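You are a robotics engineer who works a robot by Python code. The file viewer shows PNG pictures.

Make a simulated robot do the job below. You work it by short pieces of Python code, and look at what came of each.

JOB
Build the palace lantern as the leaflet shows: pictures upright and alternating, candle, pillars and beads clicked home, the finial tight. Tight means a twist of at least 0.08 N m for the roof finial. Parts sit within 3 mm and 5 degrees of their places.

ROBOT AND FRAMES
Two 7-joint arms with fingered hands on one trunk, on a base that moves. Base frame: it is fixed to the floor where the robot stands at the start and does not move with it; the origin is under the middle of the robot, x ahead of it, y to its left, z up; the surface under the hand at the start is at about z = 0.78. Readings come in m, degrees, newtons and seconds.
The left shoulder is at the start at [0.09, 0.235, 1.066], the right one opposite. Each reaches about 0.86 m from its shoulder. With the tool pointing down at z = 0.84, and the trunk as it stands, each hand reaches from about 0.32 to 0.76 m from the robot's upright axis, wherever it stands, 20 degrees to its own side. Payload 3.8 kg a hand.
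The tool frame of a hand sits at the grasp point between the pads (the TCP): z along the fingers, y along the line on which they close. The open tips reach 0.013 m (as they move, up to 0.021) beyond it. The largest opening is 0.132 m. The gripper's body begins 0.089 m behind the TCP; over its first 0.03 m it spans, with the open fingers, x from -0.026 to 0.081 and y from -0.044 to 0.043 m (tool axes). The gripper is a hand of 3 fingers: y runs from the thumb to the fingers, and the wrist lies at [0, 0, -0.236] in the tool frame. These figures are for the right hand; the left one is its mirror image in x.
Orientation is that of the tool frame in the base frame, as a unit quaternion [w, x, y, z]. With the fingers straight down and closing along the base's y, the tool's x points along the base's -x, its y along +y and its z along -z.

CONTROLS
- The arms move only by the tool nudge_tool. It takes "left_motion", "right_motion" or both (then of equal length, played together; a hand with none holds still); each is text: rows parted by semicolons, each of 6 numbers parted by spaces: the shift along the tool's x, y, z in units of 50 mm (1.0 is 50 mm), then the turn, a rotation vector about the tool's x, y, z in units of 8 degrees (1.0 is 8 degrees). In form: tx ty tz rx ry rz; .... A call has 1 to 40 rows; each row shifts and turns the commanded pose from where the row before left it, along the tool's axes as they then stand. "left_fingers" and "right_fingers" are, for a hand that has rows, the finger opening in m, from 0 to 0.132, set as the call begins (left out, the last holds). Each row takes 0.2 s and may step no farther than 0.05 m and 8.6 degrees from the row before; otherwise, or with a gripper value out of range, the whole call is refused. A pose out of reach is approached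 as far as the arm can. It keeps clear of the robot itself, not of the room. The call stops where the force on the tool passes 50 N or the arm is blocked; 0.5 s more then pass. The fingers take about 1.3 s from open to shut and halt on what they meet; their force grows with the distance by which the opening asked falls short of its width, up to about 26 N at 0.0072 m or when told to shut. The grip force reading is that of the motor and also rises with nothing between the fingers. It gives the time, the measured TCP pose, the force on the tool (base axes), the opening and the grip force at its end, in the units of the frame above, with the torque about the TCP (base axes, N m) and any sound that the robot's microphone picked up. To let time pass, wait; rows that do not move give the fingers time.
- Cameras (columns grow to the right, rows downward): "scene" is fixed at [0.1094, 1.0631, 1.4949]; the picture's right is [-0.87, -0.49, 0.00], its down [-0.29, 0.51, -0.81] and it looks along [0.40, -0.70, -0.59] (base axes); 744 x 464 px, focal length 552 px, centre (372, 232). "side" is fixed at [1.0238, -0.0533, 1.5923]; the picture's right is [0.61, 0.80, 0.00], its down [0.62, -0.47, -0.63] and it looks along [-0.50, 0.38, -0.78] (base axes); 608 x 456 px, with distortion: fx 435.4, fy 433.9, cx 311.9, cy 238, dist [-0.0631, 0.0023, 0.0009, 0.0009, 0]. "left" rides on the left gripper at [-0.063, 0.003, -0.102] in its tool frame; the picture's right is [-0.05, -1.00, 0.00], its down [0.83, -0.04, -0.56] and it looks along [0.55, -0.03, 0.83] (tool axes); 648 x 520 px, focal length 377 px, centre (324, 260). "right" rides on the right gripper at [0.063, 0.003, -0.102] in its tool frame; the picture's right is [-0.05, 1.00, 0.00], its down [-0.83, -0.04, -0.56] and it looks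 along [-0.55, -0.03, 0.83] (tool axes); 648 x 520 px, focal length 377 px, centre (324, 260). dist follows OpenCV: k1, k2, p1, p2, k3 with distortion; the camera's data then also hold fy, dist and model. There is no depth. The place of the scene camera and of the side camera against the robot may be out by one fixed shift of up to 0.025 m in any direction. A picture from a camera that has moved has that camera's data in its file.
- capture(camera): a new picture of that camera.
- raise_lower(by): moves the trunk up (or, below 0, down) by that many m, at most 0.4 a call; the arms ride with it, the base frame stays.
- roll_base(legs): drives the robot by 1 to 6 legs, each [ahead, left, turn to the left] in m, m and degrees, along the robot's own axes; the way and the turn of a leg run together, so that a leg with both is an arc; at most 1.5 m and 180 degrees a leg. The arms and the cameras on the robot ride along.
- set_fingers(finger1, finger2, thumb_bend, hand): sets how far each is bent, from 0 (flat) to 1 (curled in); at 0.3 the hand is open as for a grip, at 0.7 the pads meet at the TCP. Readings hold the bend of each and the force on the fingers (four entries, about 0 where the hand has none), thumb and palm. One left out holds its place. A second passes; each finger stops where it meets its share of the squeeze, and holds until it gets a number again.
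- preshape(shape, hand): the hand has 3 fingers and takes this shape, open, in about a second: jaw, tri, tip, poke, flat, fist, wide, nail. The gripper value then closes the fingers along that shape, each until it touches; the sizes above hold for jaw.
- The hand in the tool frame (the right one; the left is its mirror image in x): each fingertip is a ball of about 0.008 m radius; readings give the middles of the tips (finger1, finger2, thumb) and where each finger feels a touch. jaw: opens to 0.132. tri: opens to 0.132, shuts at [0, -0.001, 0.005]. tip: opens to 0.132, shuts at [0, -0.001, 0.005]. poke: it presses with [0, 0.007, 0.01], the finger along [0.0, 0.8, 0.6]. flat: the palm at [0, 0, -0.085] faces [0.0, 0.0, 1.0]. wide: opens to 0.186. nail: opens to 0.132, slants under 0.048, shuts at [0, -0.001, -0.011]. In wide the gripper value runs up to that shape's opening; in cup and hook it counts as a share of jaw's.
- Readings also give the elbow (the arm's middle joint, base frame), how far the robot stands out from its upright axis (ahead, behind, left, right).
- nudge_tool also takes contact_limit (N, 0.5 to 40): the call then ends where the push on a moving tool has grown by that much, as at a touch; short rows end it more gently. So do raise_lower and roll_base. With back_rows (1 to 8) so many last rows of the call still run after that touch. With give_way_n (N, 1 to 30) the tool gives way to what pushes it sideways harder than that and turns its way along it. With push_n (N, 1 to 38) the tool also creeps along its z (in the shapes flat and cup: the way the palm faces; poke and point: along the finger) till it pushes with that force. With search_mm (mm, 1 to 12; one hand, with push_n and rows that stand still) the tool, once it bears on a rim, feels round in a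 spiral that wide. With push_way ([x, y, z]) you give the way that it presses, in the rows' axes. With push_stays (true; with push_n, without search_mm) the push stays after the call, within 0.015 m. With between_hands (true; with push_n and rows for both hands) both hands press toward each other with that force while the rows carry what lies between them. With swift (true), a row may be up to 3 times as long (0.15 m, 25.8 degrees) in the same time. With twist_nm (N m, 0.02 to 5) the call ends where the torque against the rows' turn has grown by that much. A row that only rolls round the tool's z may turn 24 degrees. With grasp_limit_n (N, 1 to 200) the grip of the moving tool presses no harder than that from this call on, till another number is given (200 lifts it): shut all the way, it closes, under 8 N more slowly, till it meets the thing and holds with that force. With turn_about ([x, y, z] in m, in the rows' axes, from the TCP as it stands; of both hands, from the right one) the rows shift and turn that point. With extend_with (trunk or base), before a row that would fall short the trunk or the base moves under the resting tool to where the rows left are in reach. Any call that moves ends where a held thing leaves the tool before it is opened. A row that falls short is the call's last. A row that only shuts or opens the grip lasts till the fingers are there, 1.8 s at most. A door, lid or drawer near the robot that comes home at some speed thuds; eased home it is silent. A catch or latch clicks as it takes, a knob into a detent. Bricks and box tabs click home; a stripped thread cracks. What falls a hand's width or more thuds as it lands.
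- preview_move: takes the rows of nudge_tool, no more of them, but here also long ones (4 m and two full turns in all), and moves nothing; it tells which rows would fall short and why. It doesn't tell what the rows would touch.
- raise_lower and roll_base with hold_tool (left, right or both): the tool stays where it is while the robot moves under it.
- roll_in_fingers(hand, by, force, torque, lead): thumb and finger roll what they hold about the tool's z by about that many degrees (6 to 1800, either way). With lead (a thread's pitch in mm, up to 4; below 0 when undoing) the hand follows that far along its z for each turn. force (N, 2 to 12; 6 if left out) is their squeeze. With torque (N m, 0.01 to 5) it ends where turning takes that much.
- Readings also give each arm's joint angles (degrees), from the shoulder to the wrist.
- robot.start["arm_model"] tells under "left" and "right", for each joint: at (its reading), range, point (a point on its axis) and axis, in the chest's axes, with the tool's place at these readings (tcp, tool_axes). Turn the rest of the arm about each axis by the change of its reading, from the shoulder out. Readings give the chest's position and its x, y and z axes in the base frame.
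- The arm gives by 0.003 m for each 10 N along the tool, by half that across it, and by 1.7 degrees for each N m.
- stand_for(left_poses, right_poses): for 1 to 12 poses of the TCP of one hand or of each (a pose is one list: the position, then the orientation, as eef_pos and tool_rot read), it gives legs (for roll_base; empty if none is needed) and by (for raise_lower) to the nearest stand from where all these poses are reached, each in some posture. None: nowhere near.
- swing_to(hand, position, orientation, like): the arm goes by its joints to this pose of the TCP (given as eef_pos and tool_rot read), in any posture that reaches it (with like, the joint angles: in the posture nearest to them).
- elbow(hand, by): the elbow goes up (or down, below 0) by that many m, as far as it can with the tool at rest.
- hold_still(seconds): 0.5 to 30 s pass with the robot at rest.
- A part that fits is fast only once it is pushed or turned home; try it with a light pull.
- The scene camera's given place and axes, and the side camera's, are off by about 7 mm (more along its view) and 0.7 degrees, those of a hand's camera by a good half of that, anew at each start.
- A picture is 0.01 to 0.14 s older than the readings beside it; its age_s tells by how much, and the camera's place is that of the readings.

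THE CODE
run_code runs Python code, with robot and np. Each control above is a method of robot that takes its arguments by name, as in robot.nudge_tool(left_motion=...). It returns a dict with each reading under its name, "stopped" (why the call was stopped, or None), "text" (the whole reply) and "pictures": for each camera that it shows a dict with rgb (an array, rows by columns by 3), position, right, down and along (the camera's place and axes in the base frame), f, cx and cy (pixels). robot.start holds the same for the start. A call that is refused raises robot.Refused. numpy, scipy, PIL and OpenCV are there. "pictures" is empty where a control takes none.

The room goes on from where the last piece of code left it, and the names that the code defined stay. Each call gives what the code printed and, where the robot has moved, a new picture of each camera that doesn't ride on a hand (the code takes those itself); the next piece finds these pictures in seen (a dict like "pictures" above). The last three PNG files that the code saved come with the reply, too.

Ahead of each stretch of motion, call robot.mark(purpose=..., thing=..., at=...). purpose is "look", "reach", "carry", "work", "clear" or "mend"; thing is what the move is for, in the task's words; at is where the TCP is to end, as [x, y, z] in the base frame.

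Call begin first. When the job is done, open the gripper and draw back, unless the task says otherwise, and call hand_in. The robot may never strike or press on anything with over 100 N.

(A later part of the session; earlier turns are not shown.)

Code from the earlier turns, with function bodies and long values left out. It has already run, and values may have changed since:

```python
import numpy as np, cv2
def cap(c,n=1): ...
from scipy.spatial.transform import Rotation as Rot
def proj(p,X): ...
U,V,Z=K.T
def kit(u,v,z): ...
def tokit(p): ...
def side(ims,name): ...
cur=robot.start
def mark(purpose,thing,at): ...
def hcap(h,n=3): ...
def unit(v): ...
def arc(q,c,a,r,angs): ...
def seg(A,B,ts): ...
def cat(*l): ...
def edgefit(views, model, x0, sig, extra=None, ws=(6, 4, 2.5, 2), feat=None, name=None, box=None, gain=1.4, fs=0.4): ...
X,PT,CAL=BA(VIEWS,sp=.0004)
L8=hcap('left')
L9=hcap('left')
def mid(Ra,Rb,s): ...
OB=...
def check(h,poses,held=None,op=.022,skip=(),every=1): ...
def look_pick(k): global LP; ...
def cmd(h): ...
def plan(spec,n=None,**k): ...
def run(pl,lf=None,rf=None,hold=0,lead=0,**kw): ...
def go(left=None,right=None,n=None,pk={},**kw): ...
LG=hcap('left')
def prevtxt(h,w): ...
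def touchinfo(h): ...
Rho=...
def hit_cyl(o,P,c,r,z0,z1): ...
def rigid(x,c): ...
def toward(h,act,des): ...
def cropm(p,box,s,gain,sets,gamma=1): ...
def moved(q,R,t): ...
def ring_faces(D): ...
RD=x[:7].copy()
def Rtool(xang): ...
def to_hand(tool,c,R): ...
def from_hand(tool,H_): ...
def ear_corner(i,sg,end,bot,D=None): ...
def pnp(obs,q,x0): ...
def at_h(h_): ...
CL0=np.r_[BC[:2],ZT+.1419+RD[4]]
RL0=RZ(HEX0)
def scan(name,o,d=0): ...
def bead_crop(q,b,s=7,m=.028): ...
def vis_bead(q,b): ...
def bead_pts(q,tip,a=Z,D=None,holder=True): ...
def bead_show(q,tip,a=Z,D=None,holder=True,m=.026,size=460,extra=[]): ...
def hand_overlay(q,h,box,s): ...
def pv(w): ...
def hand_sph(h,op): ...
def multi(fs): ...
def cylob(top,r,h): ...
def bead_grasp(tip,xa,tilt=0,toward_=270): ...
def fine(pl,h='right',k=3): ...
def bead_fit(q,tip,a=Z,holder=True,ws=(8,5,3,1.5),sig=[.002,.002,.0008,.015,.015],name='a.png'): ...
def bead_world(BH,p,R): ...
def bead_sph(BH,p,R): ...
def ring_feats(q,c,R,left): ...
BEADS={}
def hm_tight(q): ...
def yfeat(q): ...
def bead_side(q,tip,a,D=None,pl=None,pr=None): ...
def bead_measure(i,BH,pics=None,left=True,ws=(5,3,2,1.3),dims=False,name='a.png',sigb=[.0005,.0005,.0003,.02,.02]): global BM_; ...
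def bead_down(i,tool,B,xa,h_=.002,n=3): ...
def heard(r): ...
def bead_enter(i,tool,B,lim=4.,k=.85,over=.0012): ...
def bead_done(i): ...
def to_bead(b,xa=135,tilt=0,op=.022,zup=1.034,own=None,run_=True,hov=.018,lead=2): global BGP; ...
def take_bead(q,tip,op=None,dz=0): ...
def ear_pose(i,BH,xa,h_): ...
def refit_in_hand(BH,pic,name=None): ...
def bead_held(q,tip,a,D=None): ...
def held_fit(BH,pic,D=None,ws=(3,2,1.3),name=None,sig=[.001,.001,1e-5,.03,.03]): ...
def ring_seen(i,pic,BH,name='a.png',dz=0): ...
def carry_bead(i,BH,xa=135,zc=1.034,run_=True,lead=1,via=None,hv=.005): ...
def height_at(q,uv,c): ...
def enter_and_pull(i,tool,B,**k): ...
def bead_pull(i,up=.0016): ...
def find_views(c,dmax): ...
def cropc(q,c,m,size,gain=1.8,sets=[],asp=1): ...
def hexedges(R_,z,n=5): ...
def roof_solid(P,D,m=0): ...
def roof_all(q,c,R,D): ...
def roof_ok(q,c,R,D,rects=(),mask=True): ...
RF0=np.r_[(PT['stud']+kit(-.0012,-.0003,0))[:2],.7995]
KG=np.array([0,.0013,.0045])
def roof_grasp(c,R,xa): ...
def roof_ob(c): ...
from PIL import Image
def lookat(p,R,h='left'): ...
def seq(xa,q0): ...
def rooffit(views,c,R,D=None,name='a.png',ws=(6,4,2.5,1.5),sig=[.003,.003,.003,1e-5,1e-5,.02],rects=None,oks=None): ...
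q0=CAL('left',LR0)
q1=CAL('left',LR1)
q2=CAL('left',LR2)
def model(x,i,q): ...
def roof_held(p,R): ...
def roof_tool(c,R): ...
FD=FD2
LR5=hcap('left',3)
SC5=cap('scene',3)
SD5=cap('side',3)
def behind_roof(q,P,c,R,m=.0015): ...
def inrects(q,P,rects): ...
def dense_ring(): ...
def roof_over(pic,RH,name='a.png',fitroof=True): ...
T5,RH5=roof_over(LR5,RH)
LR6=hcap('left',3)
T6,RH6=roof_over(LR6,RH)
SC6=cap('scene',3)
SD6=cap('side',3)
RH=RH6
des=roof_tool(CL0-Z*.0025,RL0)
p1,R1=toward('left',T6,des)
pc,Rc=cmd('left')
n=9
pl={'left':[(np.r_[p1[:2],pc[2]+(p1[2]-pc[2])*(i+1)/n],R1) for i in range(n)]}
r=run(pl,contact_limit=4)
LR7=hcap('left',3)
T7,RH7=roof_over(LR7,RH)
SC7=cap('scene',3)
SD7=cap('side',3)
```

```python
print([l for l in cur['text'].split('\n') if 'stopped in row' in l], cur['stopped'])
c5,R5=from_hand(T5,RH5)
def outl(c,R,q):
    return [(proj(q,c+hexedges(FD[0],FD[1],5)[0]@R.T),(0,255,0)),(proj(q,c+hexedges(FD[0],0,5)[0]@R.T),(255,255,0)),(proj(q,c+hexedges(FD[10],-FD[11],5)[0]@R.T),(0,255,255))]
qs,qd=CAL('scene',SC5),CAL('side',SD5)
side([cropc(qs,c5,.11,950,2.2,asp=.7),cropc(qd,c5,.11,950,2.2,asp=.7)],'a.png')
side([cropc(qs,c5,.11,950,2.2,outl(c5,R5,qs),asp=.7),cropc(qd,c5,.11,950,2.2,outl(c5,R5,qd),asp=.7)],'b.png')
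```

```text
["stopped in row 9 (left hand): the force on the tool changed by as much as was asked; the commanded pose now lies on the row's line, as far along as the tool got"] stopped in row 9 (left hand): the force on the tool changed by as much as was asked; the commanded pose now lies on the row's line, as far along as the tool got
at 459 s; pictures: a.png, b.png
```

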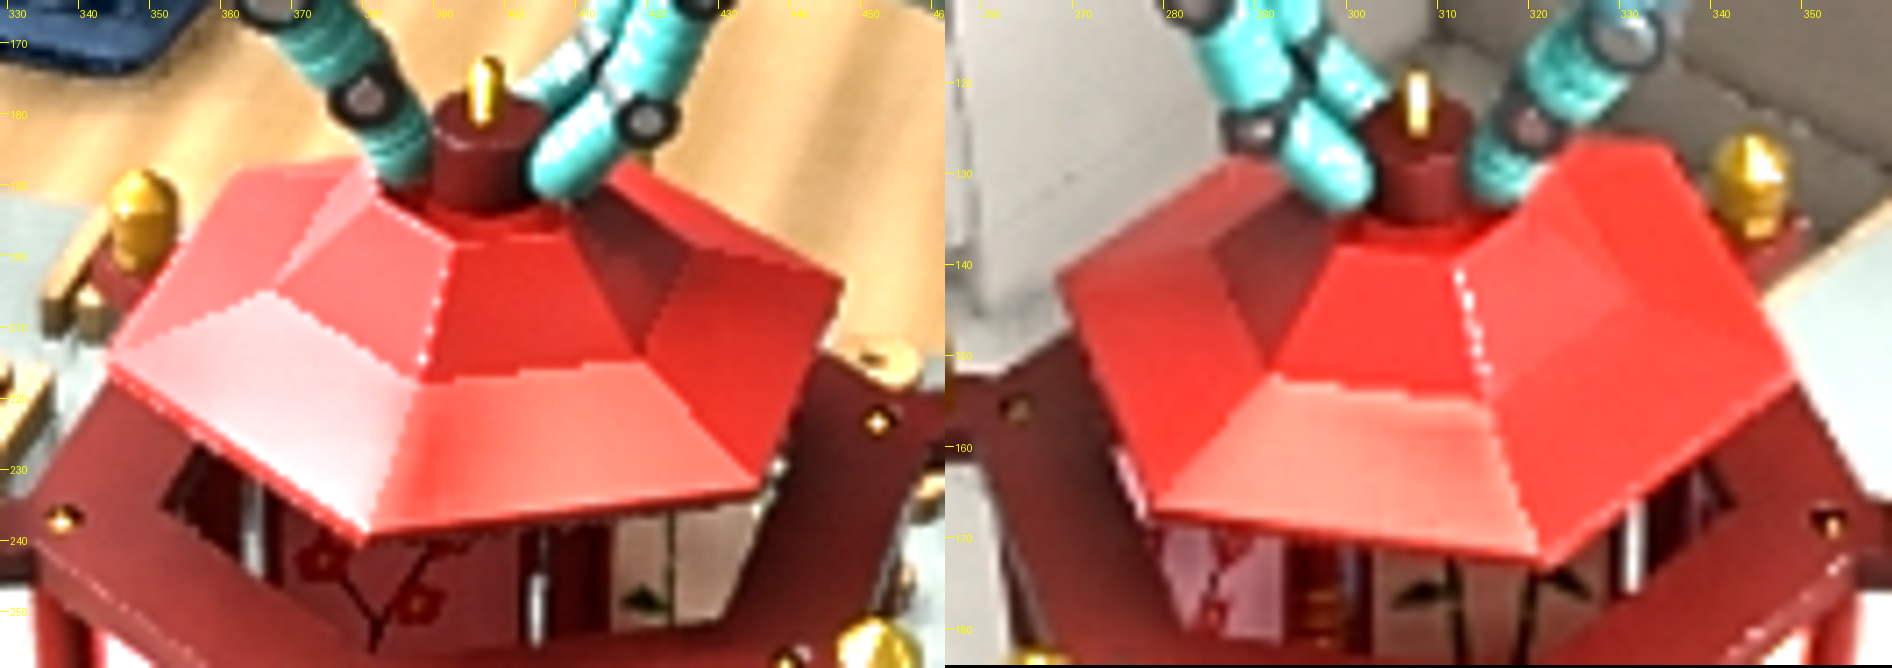

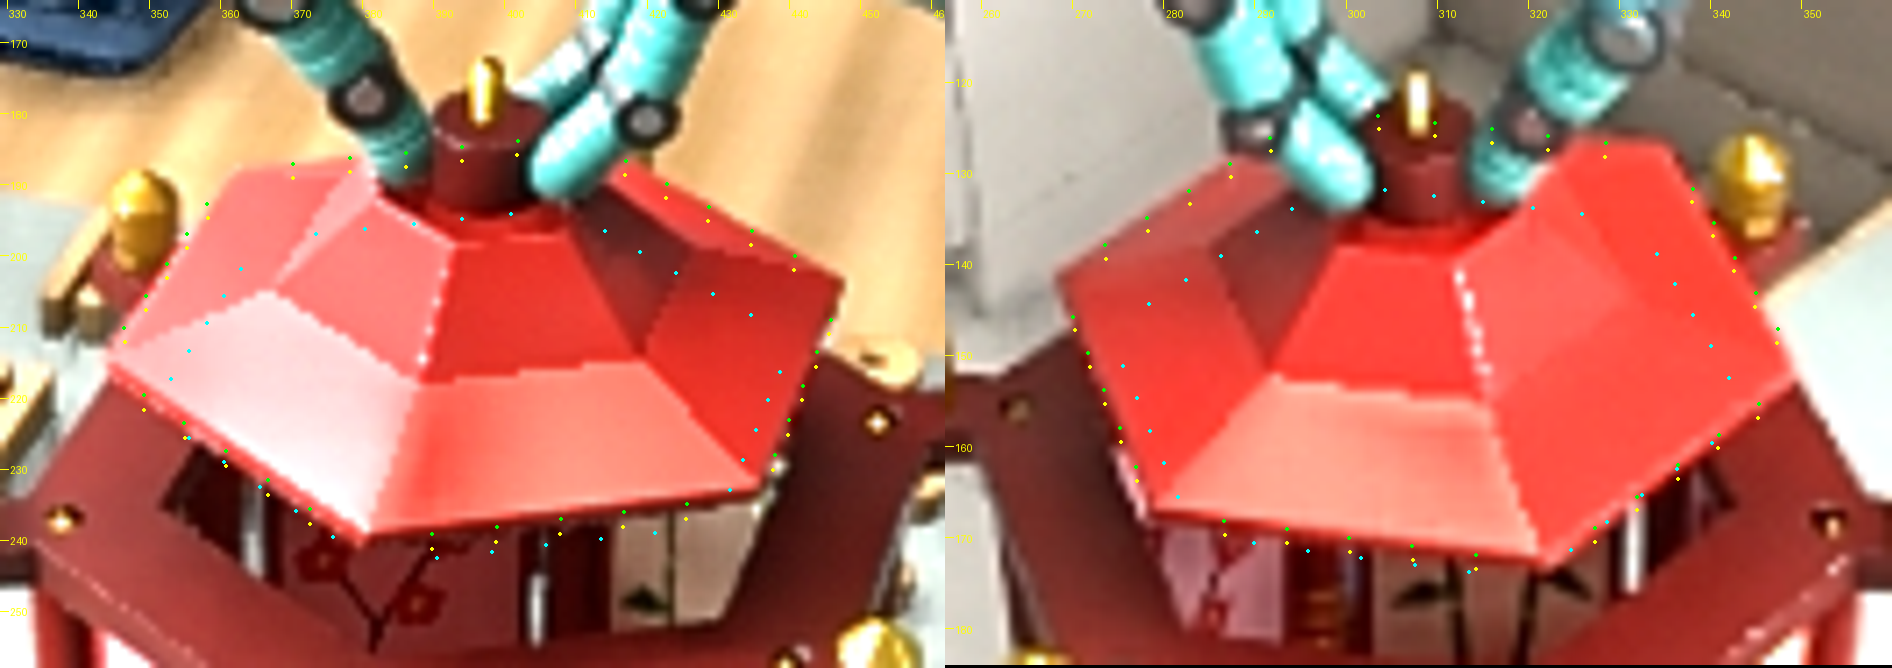

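```python
fv=find_views(RF0,.6)
fv=sorted(fv,key=lambda a:a[3])
for n_,o,d,el,uv in fv[:14]: print(n_,round(d,3),round(el,1),uv.round(0),o.get('h'))
```

```text
L9 0.376 16.4 [187. 449.] left
L8 0.385 19.2 [195. 428.] left
VIEWS[9][1] 0.379 23.9 [181. 426.] left
qR_ 0.41 26.6 [426. 218.] right
Rho2 0.37 29.4 [432. 239.] right
Rho3 0.37 29.4 [431. 239.] right
Rho 0.37 29.4 [431. 239.] right
Rm3 0.349 46.1 [501. 263.] right
o 0.346 46.8 [490. 263.] right
L0 0.445 53.6 [ 57. 129.] None
st['pictures']['left'] 0.445 53.6 [ 57. 129.] None
q 0.165 67.5 [323. 185.] left
VIEWS[8][1] 0.386 68.6 [438. 128.] left
LR3 0.17 70.0 [364. 163.] left
at 459 s; pictures: none, as the robot has not moved
```

```python
ims=[]
for nm,o in (('L9',L9),('L8',L8),('Rho',Rho)):
    try: q=CAL(o['h'],o)
    except Exception as e: print(nm,e); q=o
    ims.append(cropc(q,RF0+Z*.02,.11,1500,1.8,asp=.42))
H=sum(i.size[1] for i in ims); im=Image.new('RGB',(max(i.size[0] for i in ims),H)); y=0
for i in ims: im.paste(i,(0,y)); y+=i.size[1]
im.save('a.png')
```

```text
at 459 s; pictures: a.png
```

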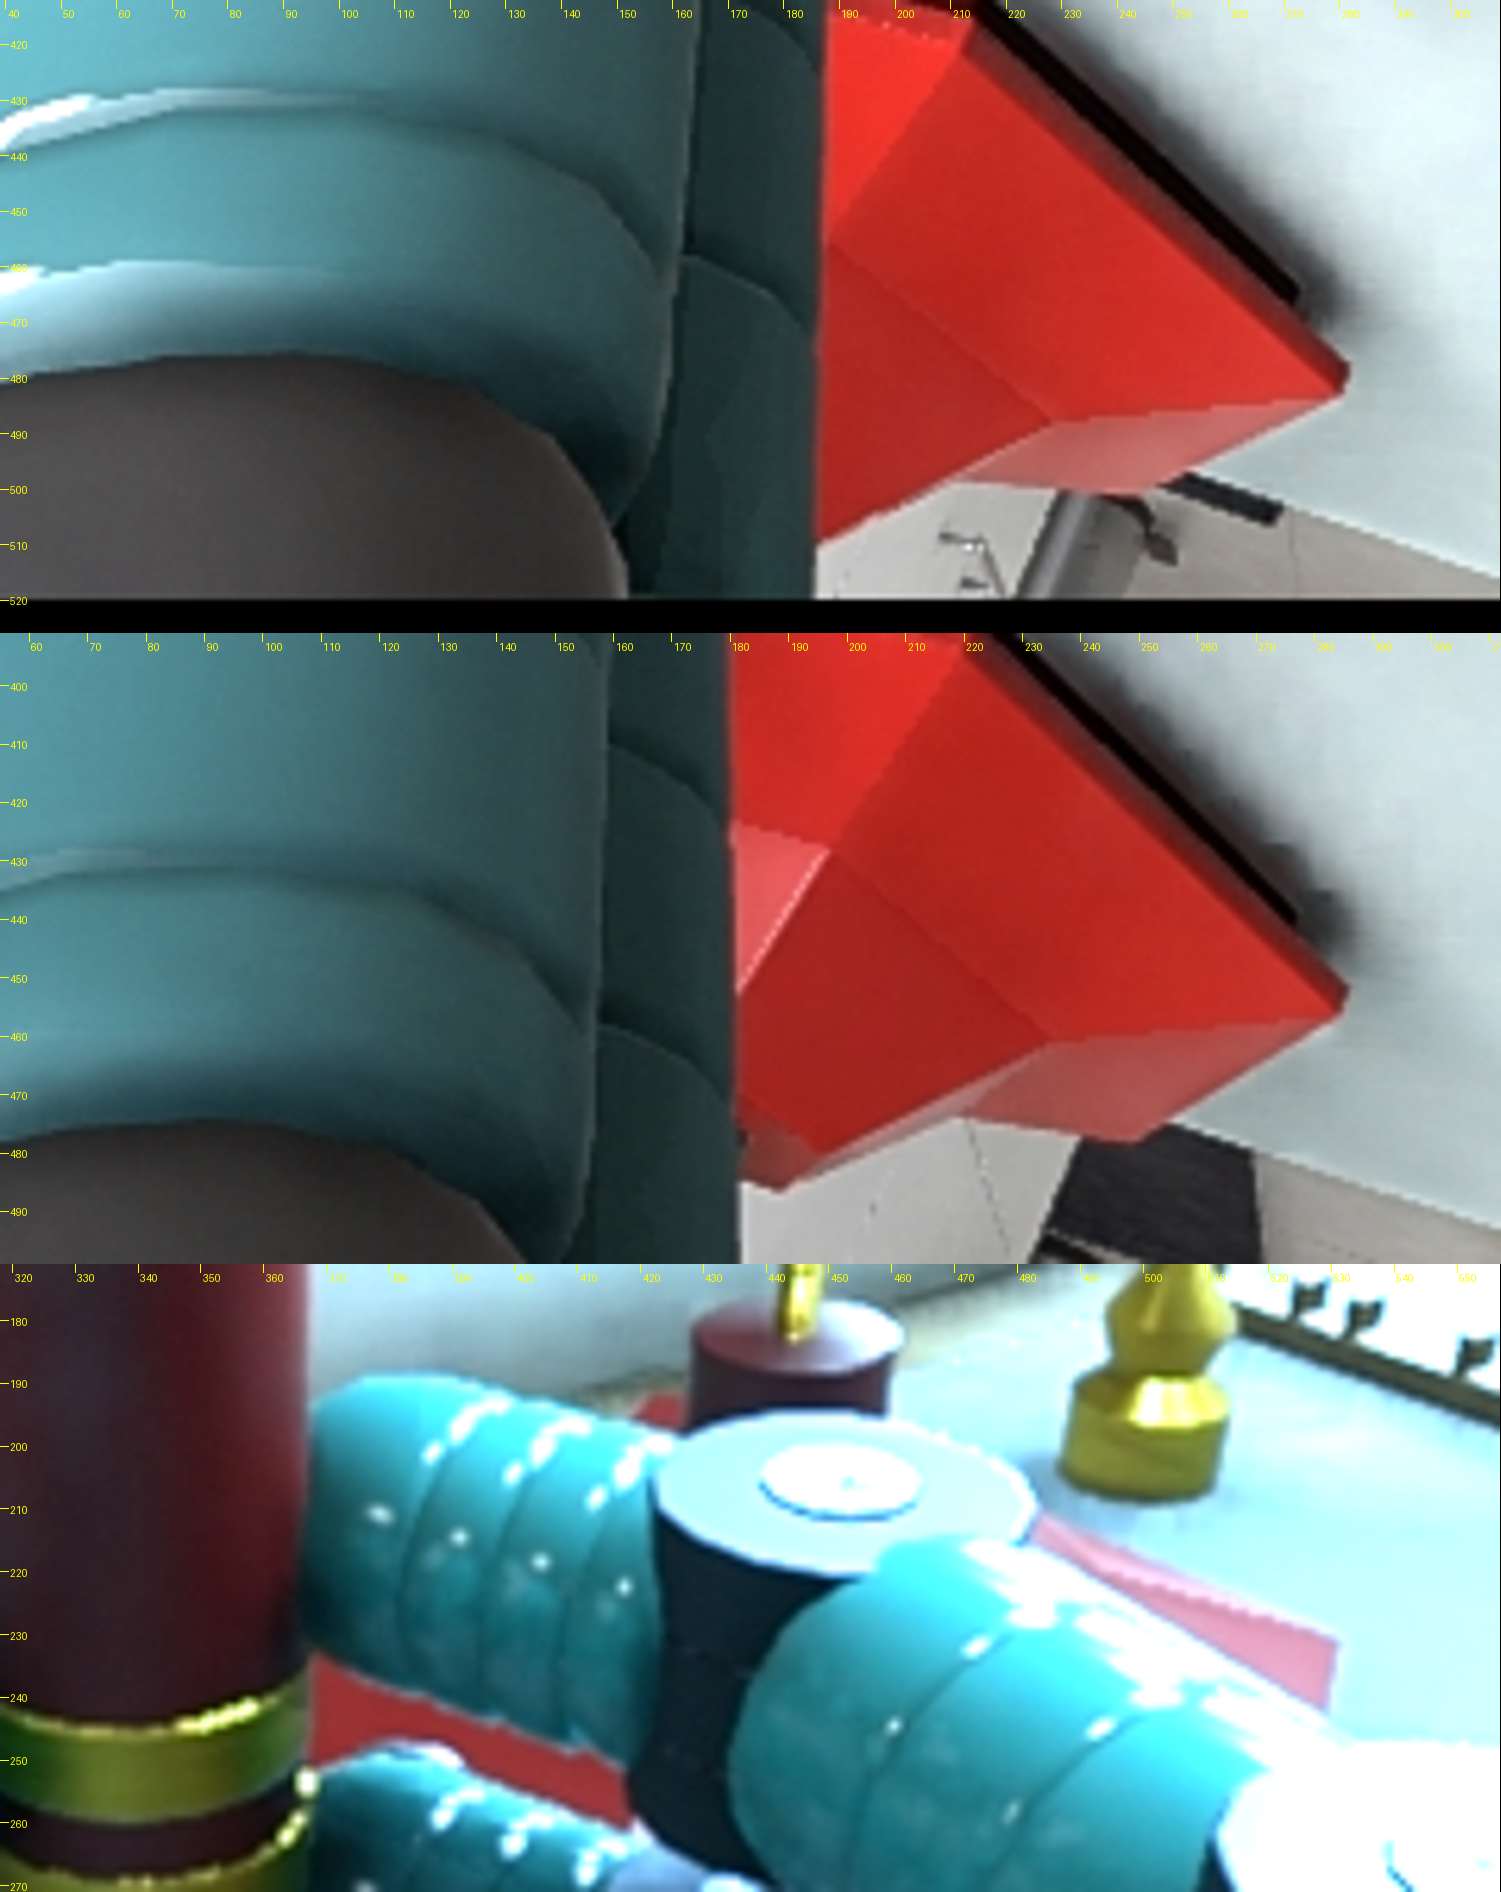

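```python
RHm=((RH7[0]*.7+RH6[0]*.3),mid(RH6[1],RH7[1],.7)); RH=RHm
des=roof_tool(CL0-Z*.003,RL0); p1,R1=toward('left',T7,des); pc,Rc=cmd('left'); print(tokit(p1-pc)*1e3,np.degrees(tokit(Rot.from_matrix(R1@Rc.T).as_rotvec())))
pl={'left':[(np.r_[pc[:2]+(p1-pc)[:2]*min(1,(i+1)/2),pc[2]+(p1[2]-pc[2])*(i+1)/5],mid(Rc,R1,min(1,(i+1)/2))) for i in range(5)]}
mark('work','roof',roof_tool(CL0,RL0)[0])
r=run(pl,contact_limit=9,hold=2); print(heard(r)); touchinfo('left')
LR8=hcap('left',3); T8,RH8=roof_over(LR8,RH)
```

```text
[ 0.2621 -0.495  -5.2329] [ 0.8371 -0.5826  0.171 ]
t 460.2 stopped: 
  left kit [0.5021 0.3006 1.031 ] F [0.3, -0.1, 2.53] T [0.01, 0.0, -0.03] open 0.0176 grip 20.0 q [126, 61, -94, 122, -66, 76, 109]
   lag left [0.2 0.7 1.8] [-0.2   0.12 -0.37]
[]
left open 0.0176 forces [11.0, 10.3, 0.0, 0.0, 20.1, 0.0] 
 tips [[-11.3, 17.7, 5.0], [11.6, 16.8, 5.3], [-0.1, -17.5, 3.7]] 
 touch [[-8.4, 13.8, 5.5], [7.3, 12.2, 4.4], [-0.2, -11.9, 3.2]]
roof moved by [ 0.14 -0.1   0.06] [-0.09  0.03  0.03] sd [0.06 0.06 0.12] [0.08 0.08 0.09] e 0.17 [np.int64(96)]
ring seen off by [-0.12 -1.44  0.34] -0.12 sd [0.05 0.06 0.09] 0.03 e 0.14 54
roof off its seat [ 0.17  0.11 -1.17] rot [-0.26 -0.04 -0.07]
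at 460 s; pictures: scene, side, a.png
```

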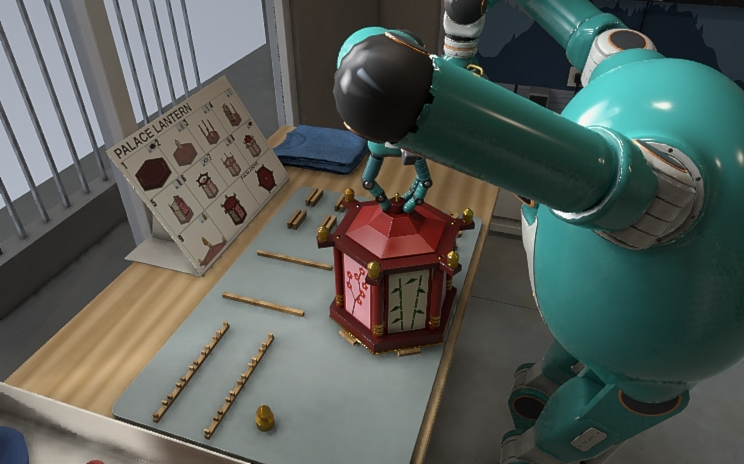

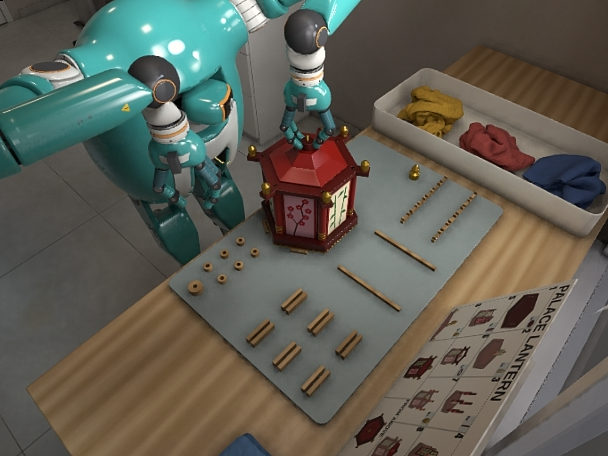

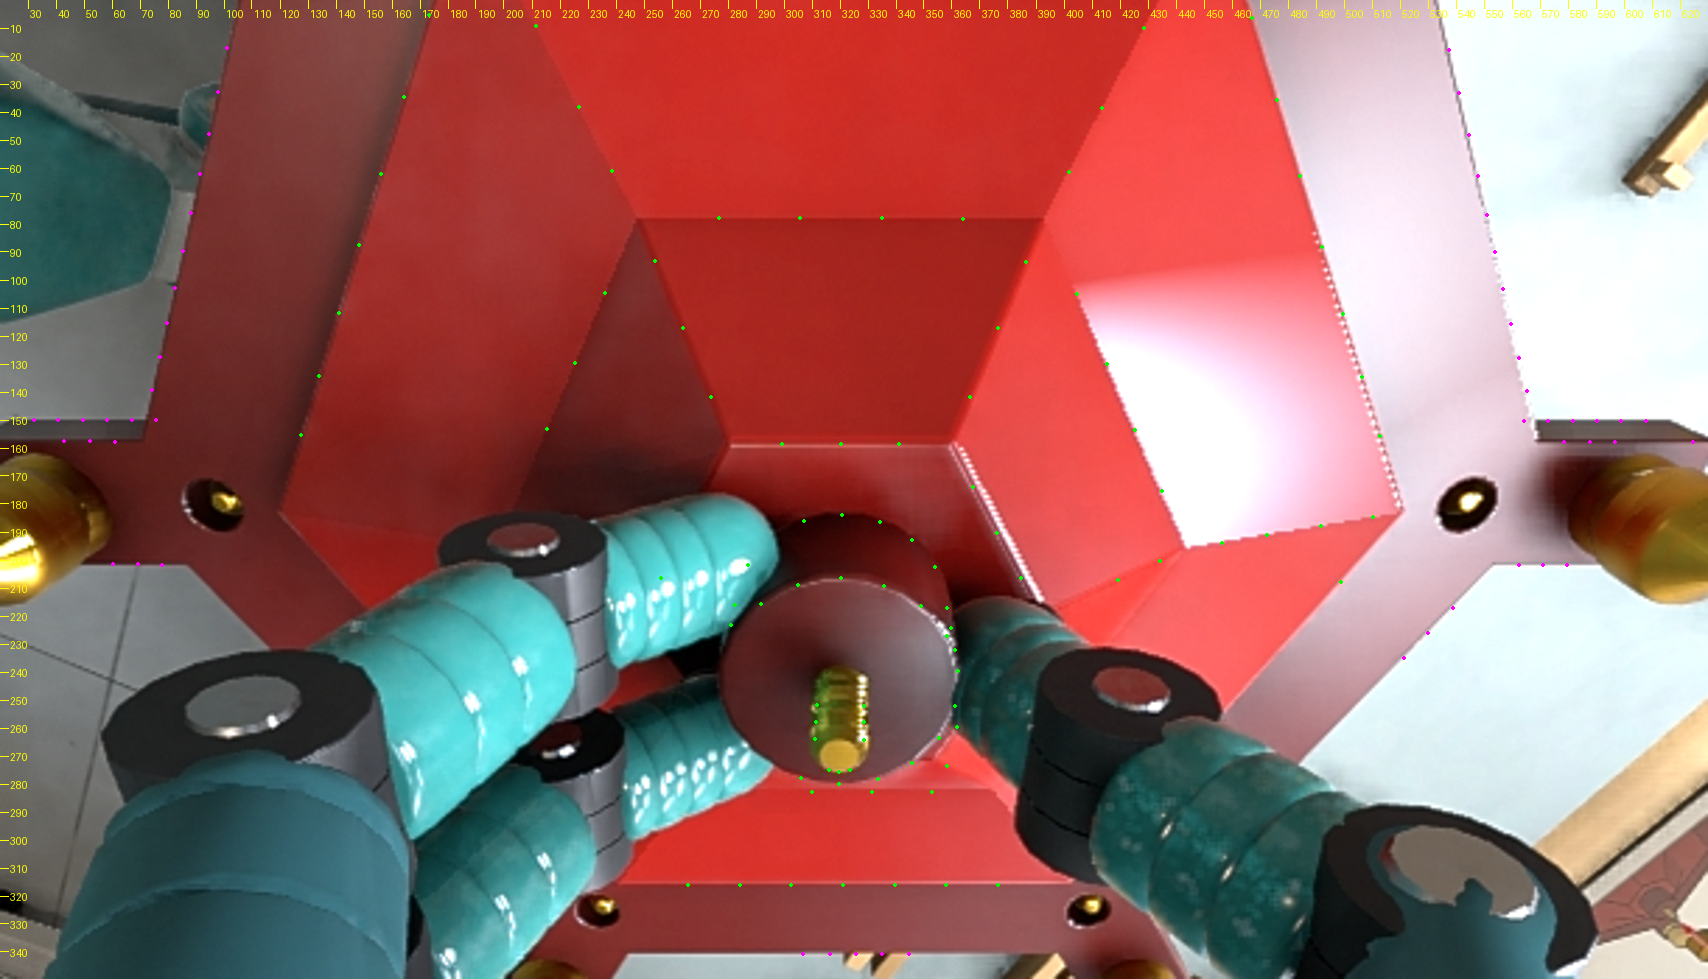

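```python
ROOFC,ROOFR=from_hand(T8,RH8); print(tokit(ROOFC))
fc=kit(.6149,.601,.81)
fv=sorted(find_views(fc,.6),key=lambda a:a[3])
for n_,o,d,el,uv in fv[:16]: print(n_,round(d,3),round(el,1),uv.round(0),o.get('h'))
FV={'LP':CAL('left',LP),'Rho':CAL('right',Rho),'LR0':q0,'LR1':q1,'LR2':q2}
side([cropc(q,fc+Z*.004,.036,390,1.5,asp=1.2) for q in FV.values()],'a.png')
```

```text
[0.5009 0.3015 0.9747]
L9 0.287 19.5 [ 91. 364.] left
qR_ 0.512 19.8 [488. 173.] right
Rho2 0.471 21.3 [498. 187.] right
Rho3 0.471 21.3 [496. 187.] right
q 0.475 21.5 [501. 188.] right
L8 0.297 23.0 [107. 341.] left
LG 0.225 26.0 [372. 471.] left
VIEWS[9][1] 0.288 29.8 [ 82. 348.] left
LP 0.235 29.9 [365. 434.] left
Rm3 0.413 35.7 [449. 374.] right
Rm2 0.411 36.0 [440. 375.] right
LR3 0.225 41.5 [625. 251.] left
q4 0.227 42.1 [621. 248.] left
q2 0.242 45.7 [590. 231.] left
q1 0.227 45.8 [572. 247.] left
q0 0.313 59.4 [488. 175.] left
at 460 s; pictures: a.png
```

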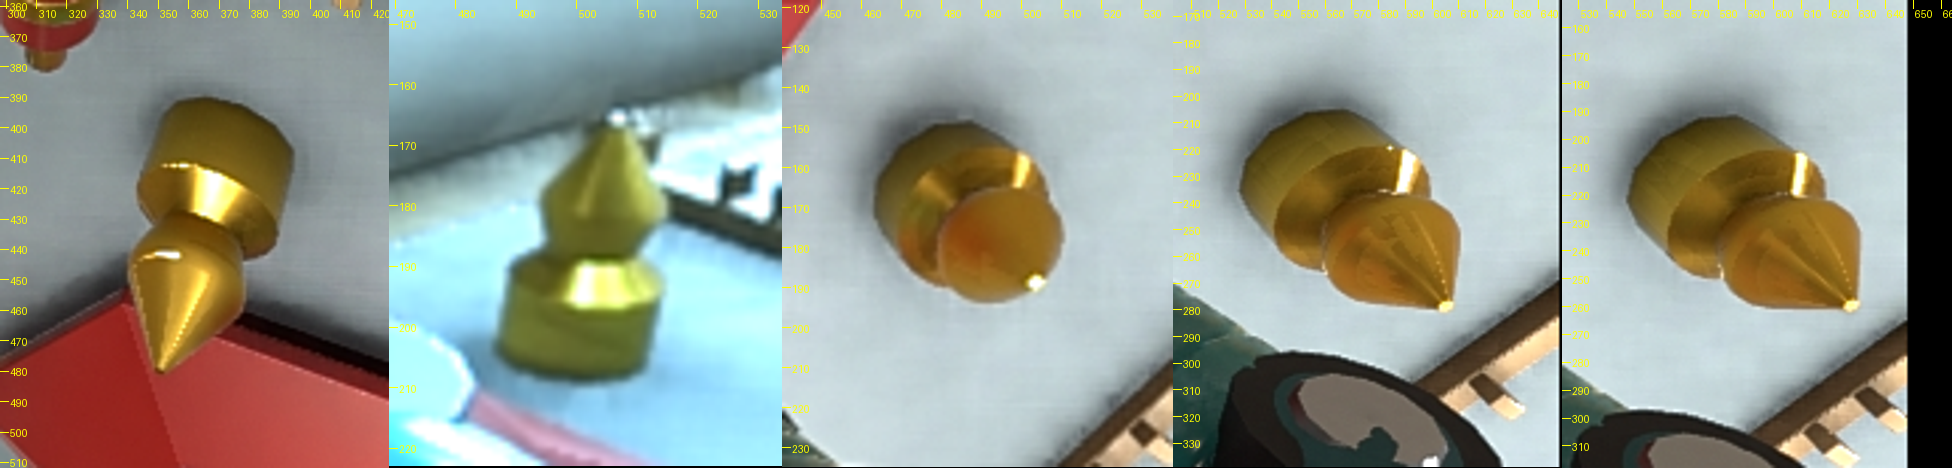

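```python
def cone_sil(q,c,a,r0,z0,r1,z1,ts):
    P=[];T=[]; w=q['position']-c; hz=w@a; wp=w-a*hz; d=np.linalg.norm(wp); e=wp/d; s=np.cross(a,e); k=(r1-r0)/(z1-z0)
    cs=(r0+k*(hz-z0))/d
    if abs(cs)>=.98: cs=np.sign(cs)*.98
    for sg in (1,-1):
        u=cs*e+sg*np.sqrt(1-cs*cs)*s; A=c+a*z0+u*r0; B=c+a*z1+u*r1
        for t in ts: P.append(A+(B-A)*t); T.append(unit(B-A))
    return np.array(P),np.array(T)
# r0,h1,r2,h2,r3,h3,r4,h4
ND=np.array([.0135,.015,.007,.022,.0105,.032,.001,.050])
def fin_all(q,c,a,D):
    return cat(arc(q,c,a,D[0],np.arange(-75,76,15)),cone_sil(q,c,a,D[0],0,D[0],D[1],[.2,.4,.6,.8]),arc(q,c+a*D[1],a,D[0],np.arange(-135,136,15)),
        arc(q,c+a*D[5],a,D[4],np.arange(-120,121,15)),cone_sil(q,c,a,D[4],D[5],D[6],D[7],[.25,.4,.55,.7,.85]),arc(q,c+a*D[7],a,D[6],[135,180,225]),cone_sil(q,c,a,D[2],D[3],D[4],D[5],[.4,.7]))
def fin_solid(P,D,m=0):
    z=P[...,2]; r_=np.linalg.norm(P[...,:2],axis=-1); return (z>-m)&(z<D[7]+m)&(r_<np.interp(z,[0,D[1],D[3],D[5],D[7]],[D[0],D[0],D[2],D[4],D[6]])+m)
def frame_of(a):
    x=unit(np.cross([0,1,0],a)); return np.c_[x,np.cross(a,x),a]
def behind_fin(q,P,c,a,D,m=-.0003,t0=.0015):
    R=frame_of(a); Pl=(P-c)@R; ol=R.T@(q['position']-c); d=ol-Pl; d/=np.linalg.norm(d,axis=1)[:,None]
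    return fin_solid(Pl[:,None]+d[:,None]*np.arange(t0,.12,.0007)[None,:,None],D,m).any(1)
def fin_ok(q,c,a,D,mask=True):
    P,T=fin_all(q,c,a,D); ok=~behind_fin(q,P,c,a,D); uv=proj(q,P); H,W=q['rgb'].shape[:2]; ok&=(uv[:,0]>4)&(uv[:,0]<W-5)&(uv[:,1]>4)&(uv[:,1]<H-5)
    if mask: hm=hm_tight(q); ok&=~hm[np.clip(uv[:,1].astype(int),0,H-1),np.clip(uv[:,0].astype(int),0,W-1)]
    return ok
FV['LG']=CAL('left',LG); views=[FV[k] for k in ('LP','LG','Rho','LR0','LR1','LR2')]
c0=kit(.6149,.601,.789); X=np.zeros(3+8+2*len(views))
def shifted(q,c,d): return c+q['right']*d[0]+q['down']*d[1]
for it,ws in enumerate([(6,4,3),(3,2,1.5)]):
    OKs=[fin_ok(q,shifted(q,c0+X[:3],X[11+2*i:13+2*i]),Z,ND+X[3:11],mask=False) for i,q in enumerate(views)]
    def model(x,i,q):
        x=x+X; P,T=fin_all(q,shifted(q,c0+x[:3],x[11+2*i:13+2*i]),Z,ND+x[3:11]); return P[OKs[i]],T[OKs[i]]
    x,sd_,e=edgefit(views,model,np.zeros(len(X)),[.002]*3+[.001,.002,.001,.002,.001,.002,.0003,.002]+[.0008]*(2*len(views)),ws=ws,name=None)
    Ps=[model(x,i,q)[0] for i,q in enumerate(views)]; X=X+x
    print(tokit(c0+X[:3]).round(4),((ND+X[3:11])*1e3).round(2),(X[11:]*1e3).round(1),e)
ims=[cropc(q,fc+Z*.004,.036,600,1.5,[(proj(q,P),(255,0,255))],asp=1.05) for q,P in zip(views,Ps)]
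side(ims[:3],'a.png'); side(ims[3:],'b.png')
```

```text
[0.6149 0.6014 0.7935] [13.68 15.46  7.53 21.03 11.13 29.16  1.78 44.06] [ 0.8  0.4  0.1  0.   0.8  2.9 -0.  -1.3 -1.1 -1.4  0.1 -0.7] 0.317542448585676
[0.6153 0.6014 0.7936] [13.69 15.48  7.55 20.98 11.18 28.84  3.05 42.5 ] [ 0.7  0.6 -0.   0.1  0.6  3.  -0.2 -1.5 -1.3 -1.7 -0.2 -1. ] 0.22325595856412
at 460 s; pictures: a.png, b.png
```

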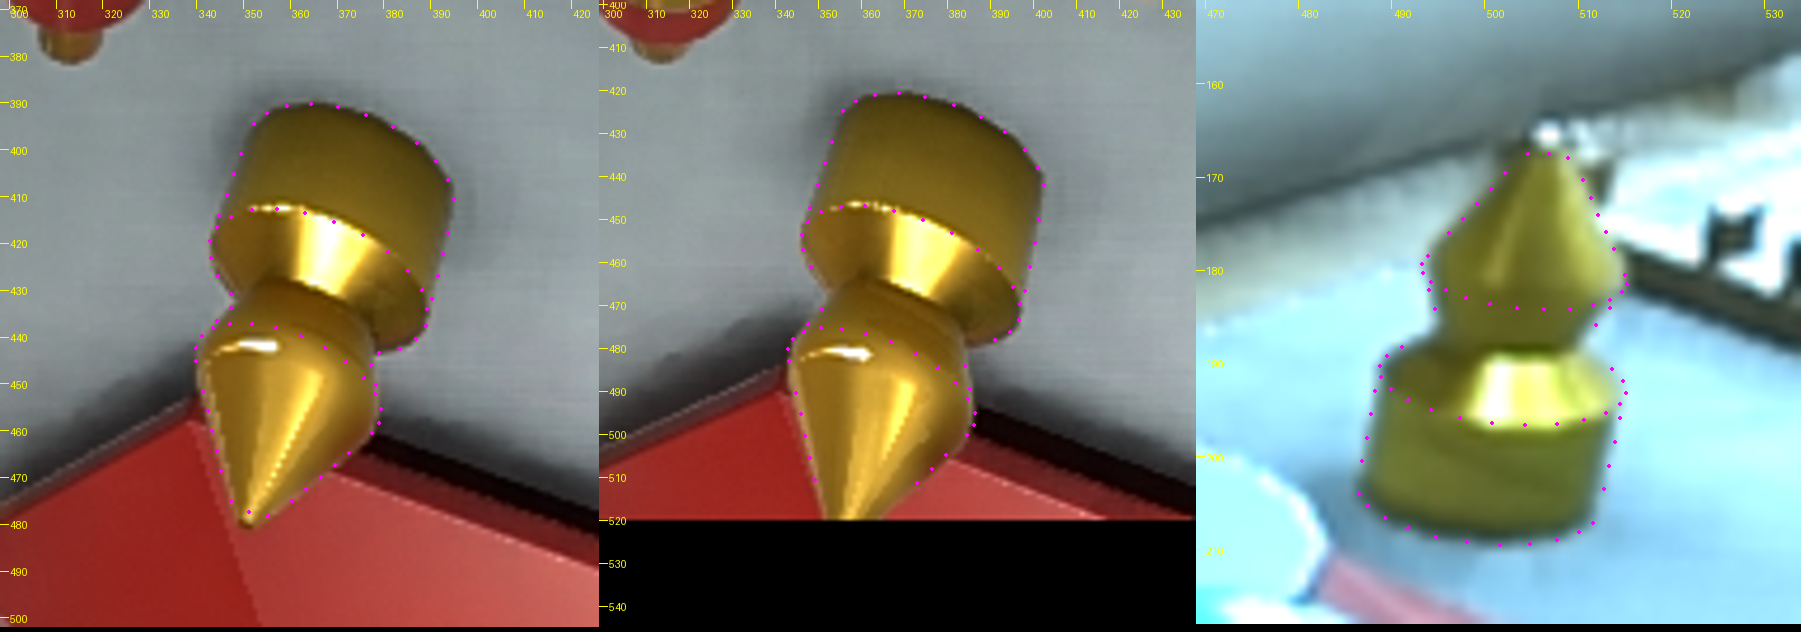

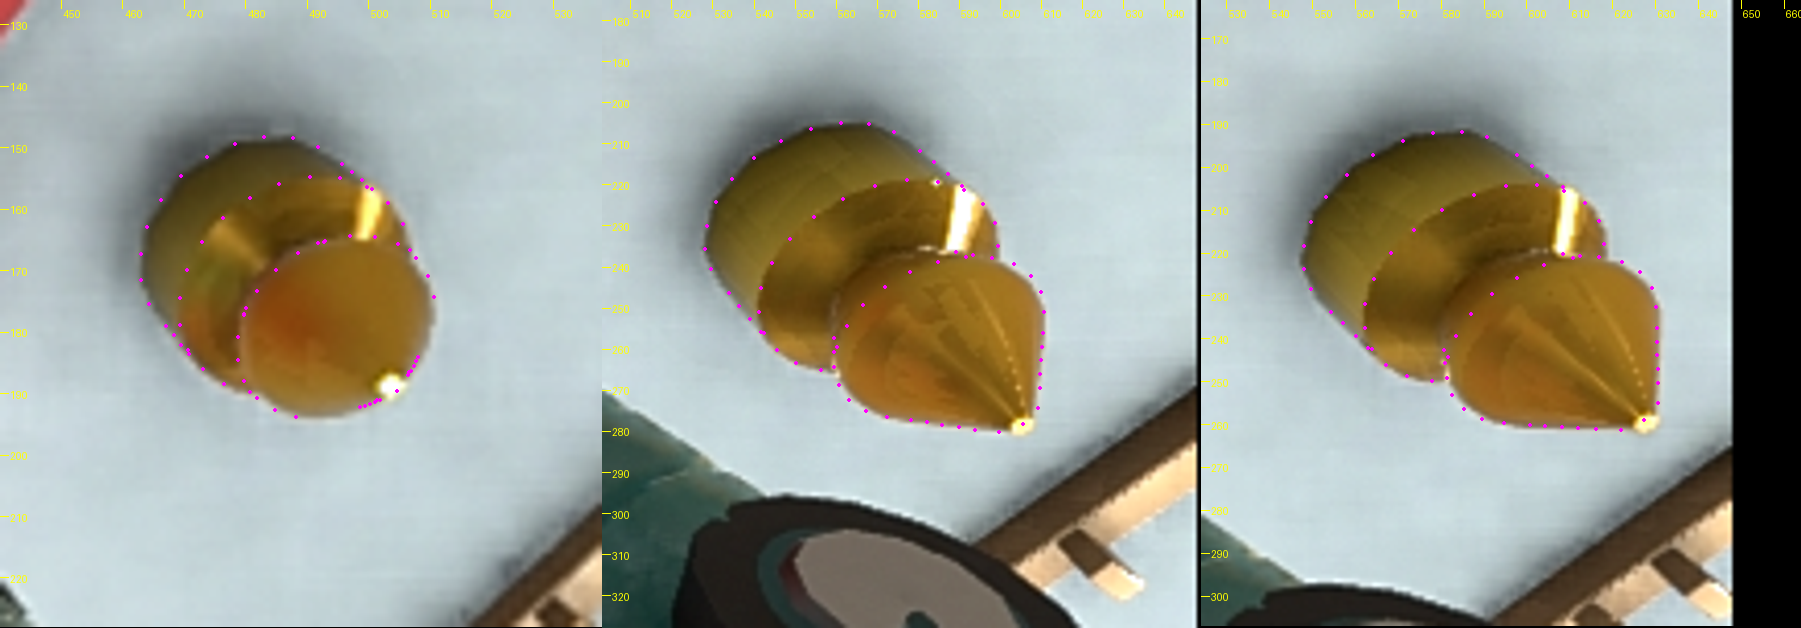

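```python
ND=np.array([.0137,.0155,.0075,.021,.0108,.0305,.0012,.046])
FN0=kit(.6153,.6014,.7925); OB['roof']=roof_ob(ROOFC)
GH=.0097
def fin_grasp(c,xa): Rt=Rtool(xa); return c+Z*GH-Rt@KG,Rt
pg,Rg=fin_grasp(FN0,-12); pc,Rc=cmd('left')
wp=[(pc+Z*.022,Rc,.012),(pc+Z*.06,Rtool(-60)),(kit(.56,.46,1.09),Rtool(-42)),(np.r_[pg[:2],.99],Rtool(-20)),(pg+Z*.075,Rg,.03)]
pl=plan({'left':wp},blend=.04,v=.04); check('left',pl['left'],op=.045); print(prevtxt('left',wp))
check('left',[(pg+Z*.03,Rg),(pg,Rg)],op=.045,skip=('finial','table'))
```

```text
0 [0.502 0.3   1.036] [127.  61. -94. 122. -66.  77. 109.] e0 el1.34 (8, 'roof') (186, 'roof') 
1 [0.502 0.3   1.048] [128.  61. -93. 121. -65.  78. 108.] e0 el1.34 (12, 'roof') (199, 'roof') 
2 [0.502 0.301 1.077] [130.  63. -91. 120. -61.  80. 108.] e0 el1.35 (30, 'roof') (228, 'roof') 
3 [0.512 0.327 1.089] [130.  68. -92. 119. -60.  82. 107.] e0 el1.35 (29, 'roof') (234, 'bead2') 
4 [0.525 0.364 1.089] [129.  73. -93. 118. -61.  84. 105.] e0 el1.34 (41, 'roof') (233, 'bead2') 
5 [0.539 0.401 1.09 ] [128.  78. -94. 116. -62.  86. 103.] e0 el1.33 (71, 'roof') (233, 'bead2') 
6 [0.552 0.438 1.089] [127.  82. -96. 114. -64.  87. 101.] e0 el1.33 (75, 'bead1') (233, 'bead2') 
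7 [0.565 0.472 1.079] [126.  85. -97. 111. -66.  87.  99.] e0 el1.32 (75, 'bead1') (232, 'bead2') 
8 [0.577 0.503 1.06 ] [123.  87. -99. 109. -68.  86.  98.] e0 el1.31 (80, 'bead1') (232, 'bead2') 
9 [0.589 0.534 1.038] [ 120.   88. -101.  106.  -70.   83.   98.] e0 el1.30 (91, 'bead1') (231, 'bead2') 
10 [0.601 0.565 1.017] [ 117.   89. -103.  102.  -71.   81.   97.] e0 el1.29 (112, 'bead1') (230, 'bead2') 
11 [0.611 0.591 0.994] [ 114.   89. -104.   98.  -72.   78.   97.] e0 el1.28 (132, 'ring') (229, 'bead2') 
12 [0.615 0.602 0.967] [ 111.   88. -106.   96.  -73.   75.   97.] e0 el1.27 (110, 'tray') (229, 'bead2') 
13 [0.616 0.603 0.938] [ 108.   87. -107.   96.  -74.   70.  100.] e0 el1.27 (85, 'finial') (228, 'bead2') 
14 [0.616 0.603 0.908] [ 106.   86. -108.   96.  -75.   66.  103.] e0 el1.26 (56, 'finial') (211, 'bead1') 
15 [0.616 0.603 0.888] [ 103.   84. -109.   96.  -76.   64.  104.] e0 el1.25 (37, 'finial') (199, 'bead1') 
16 [0.616 0.603 0.882] [ 103.   84. -109.   96.  -76.   63.  105.] e0 el1.25 (31, 'finial') (196, 'bead1') 
(16, 'every row is in reach')
0 [0.616 0.603 0.837] [  99.   81. -111.   93.  -77.   57.  105.] e0 el1.23 (37, 'tray') (177, 'bead1') 
1 [0.616 0.603 0.807] [  95.   78. -112.   91.  -78.   53.  105.] e0 el1.22 (35, 'tray') (164, 'tray')
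at 460 s; pictures: scene, side
```

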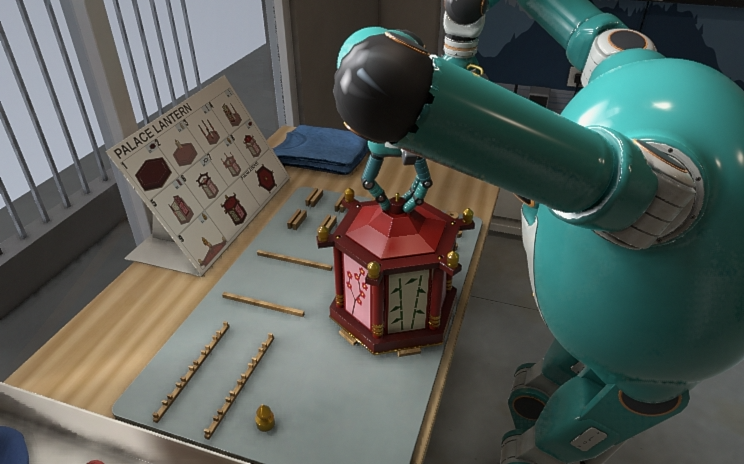

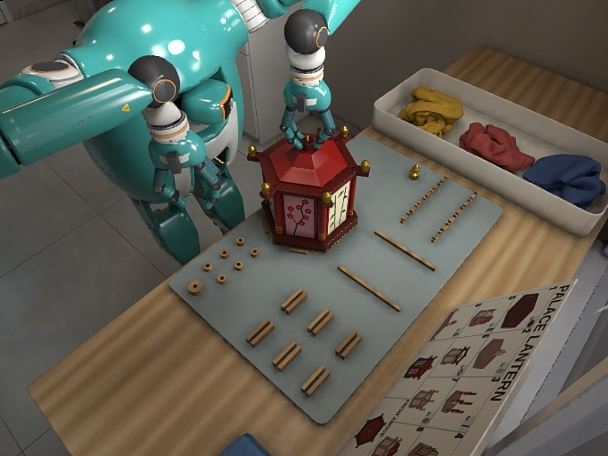

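```python
mark('clear','roof',pc+Z*.06)
r=run({'left':[(pc+Z*.0015,Rc)]},lf=.045,hold=3); touchinfo('left')
LR9=hcap('left',3)
if max(cur['left_finger forces'])<1 and cur['left_opening']>.036:
    pc,Rc=cmd('left')
    wp=[(pc+Z*.025,Rc,.014),(pc+Z*.065,Rtool(-60)),(kit(.56,.46,1.095),Rtool(-42)),(np.r_[pg[:2],.99],Rtool(-20)),(pg+Z*.075,Rg,.025)]
    mark('reach','finial',pg)
    r=go(left=wp,pk=dict(v=.038,blend=.035)); print(cur['chest position'],cur['chest axes'][0])
LN0=hcap('left',3); Image.fromarray(LN0['rgb']).resize((1296,1040),Image.LANCZOS).save('b.png')
T9,RH9=roof_over(LR9,RH8); ROOFC,ROOFR=from_hand(T9,RH9)
```

```text
t 461.4 stopped: 
  left kit [0.5021 0.3005 1.031 ] F [0.04, 0.0, 0.29] T [0.01, 0.0, -0.02] open 0.044 grip 0.1 q [126, 61, -94, 122, -66, 76, 109]
   lag left [0.1 0.6 0.3] [-0.2   0.12 -0.37]
left open 0.044 forces [0.0, 0.0, 0.0, 0.0, 0.0, 0.1] 
 tips [[-12.4, 29.9, 5.7], [12.1, 30.1, 4.9], [0.0, -30.7, 3.9]] 
 touch []
t 465.3 stopped: 
  left kit [0.6151 0.6022 0.8813] F [0.0, -0.1, -0.9] T [0.0, -0.02, 0.01] open 0.0444 grip 0.1 q [102, 84, -108, 96, -76, 63, 105]
   lag left [-0.4 -0.5 -0.4] [ 0.02  0.11 -0.06]
[0.1066, 0.2216, 1.1639] [0.9565, 0.1802, -0.2293]
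roof moved by [0.04 0.01 0.19] [ 0.05 -0.32  0.06] sd [0.06 0.05 0.12] [0.07 0.08 0.08] e 0.23 [np.int64(95)]
ring seen off by [ 0.04 -1.47  0.35] -0.11 sd [0.05 0.06 0.08] 0.03 e 0.13 54
roof off its seat [ 0.04  0.04 -0.99] rot [-0.21 -0.35 -0.01]
at 465 s; pictures: scene, side, b.png, a.png
```

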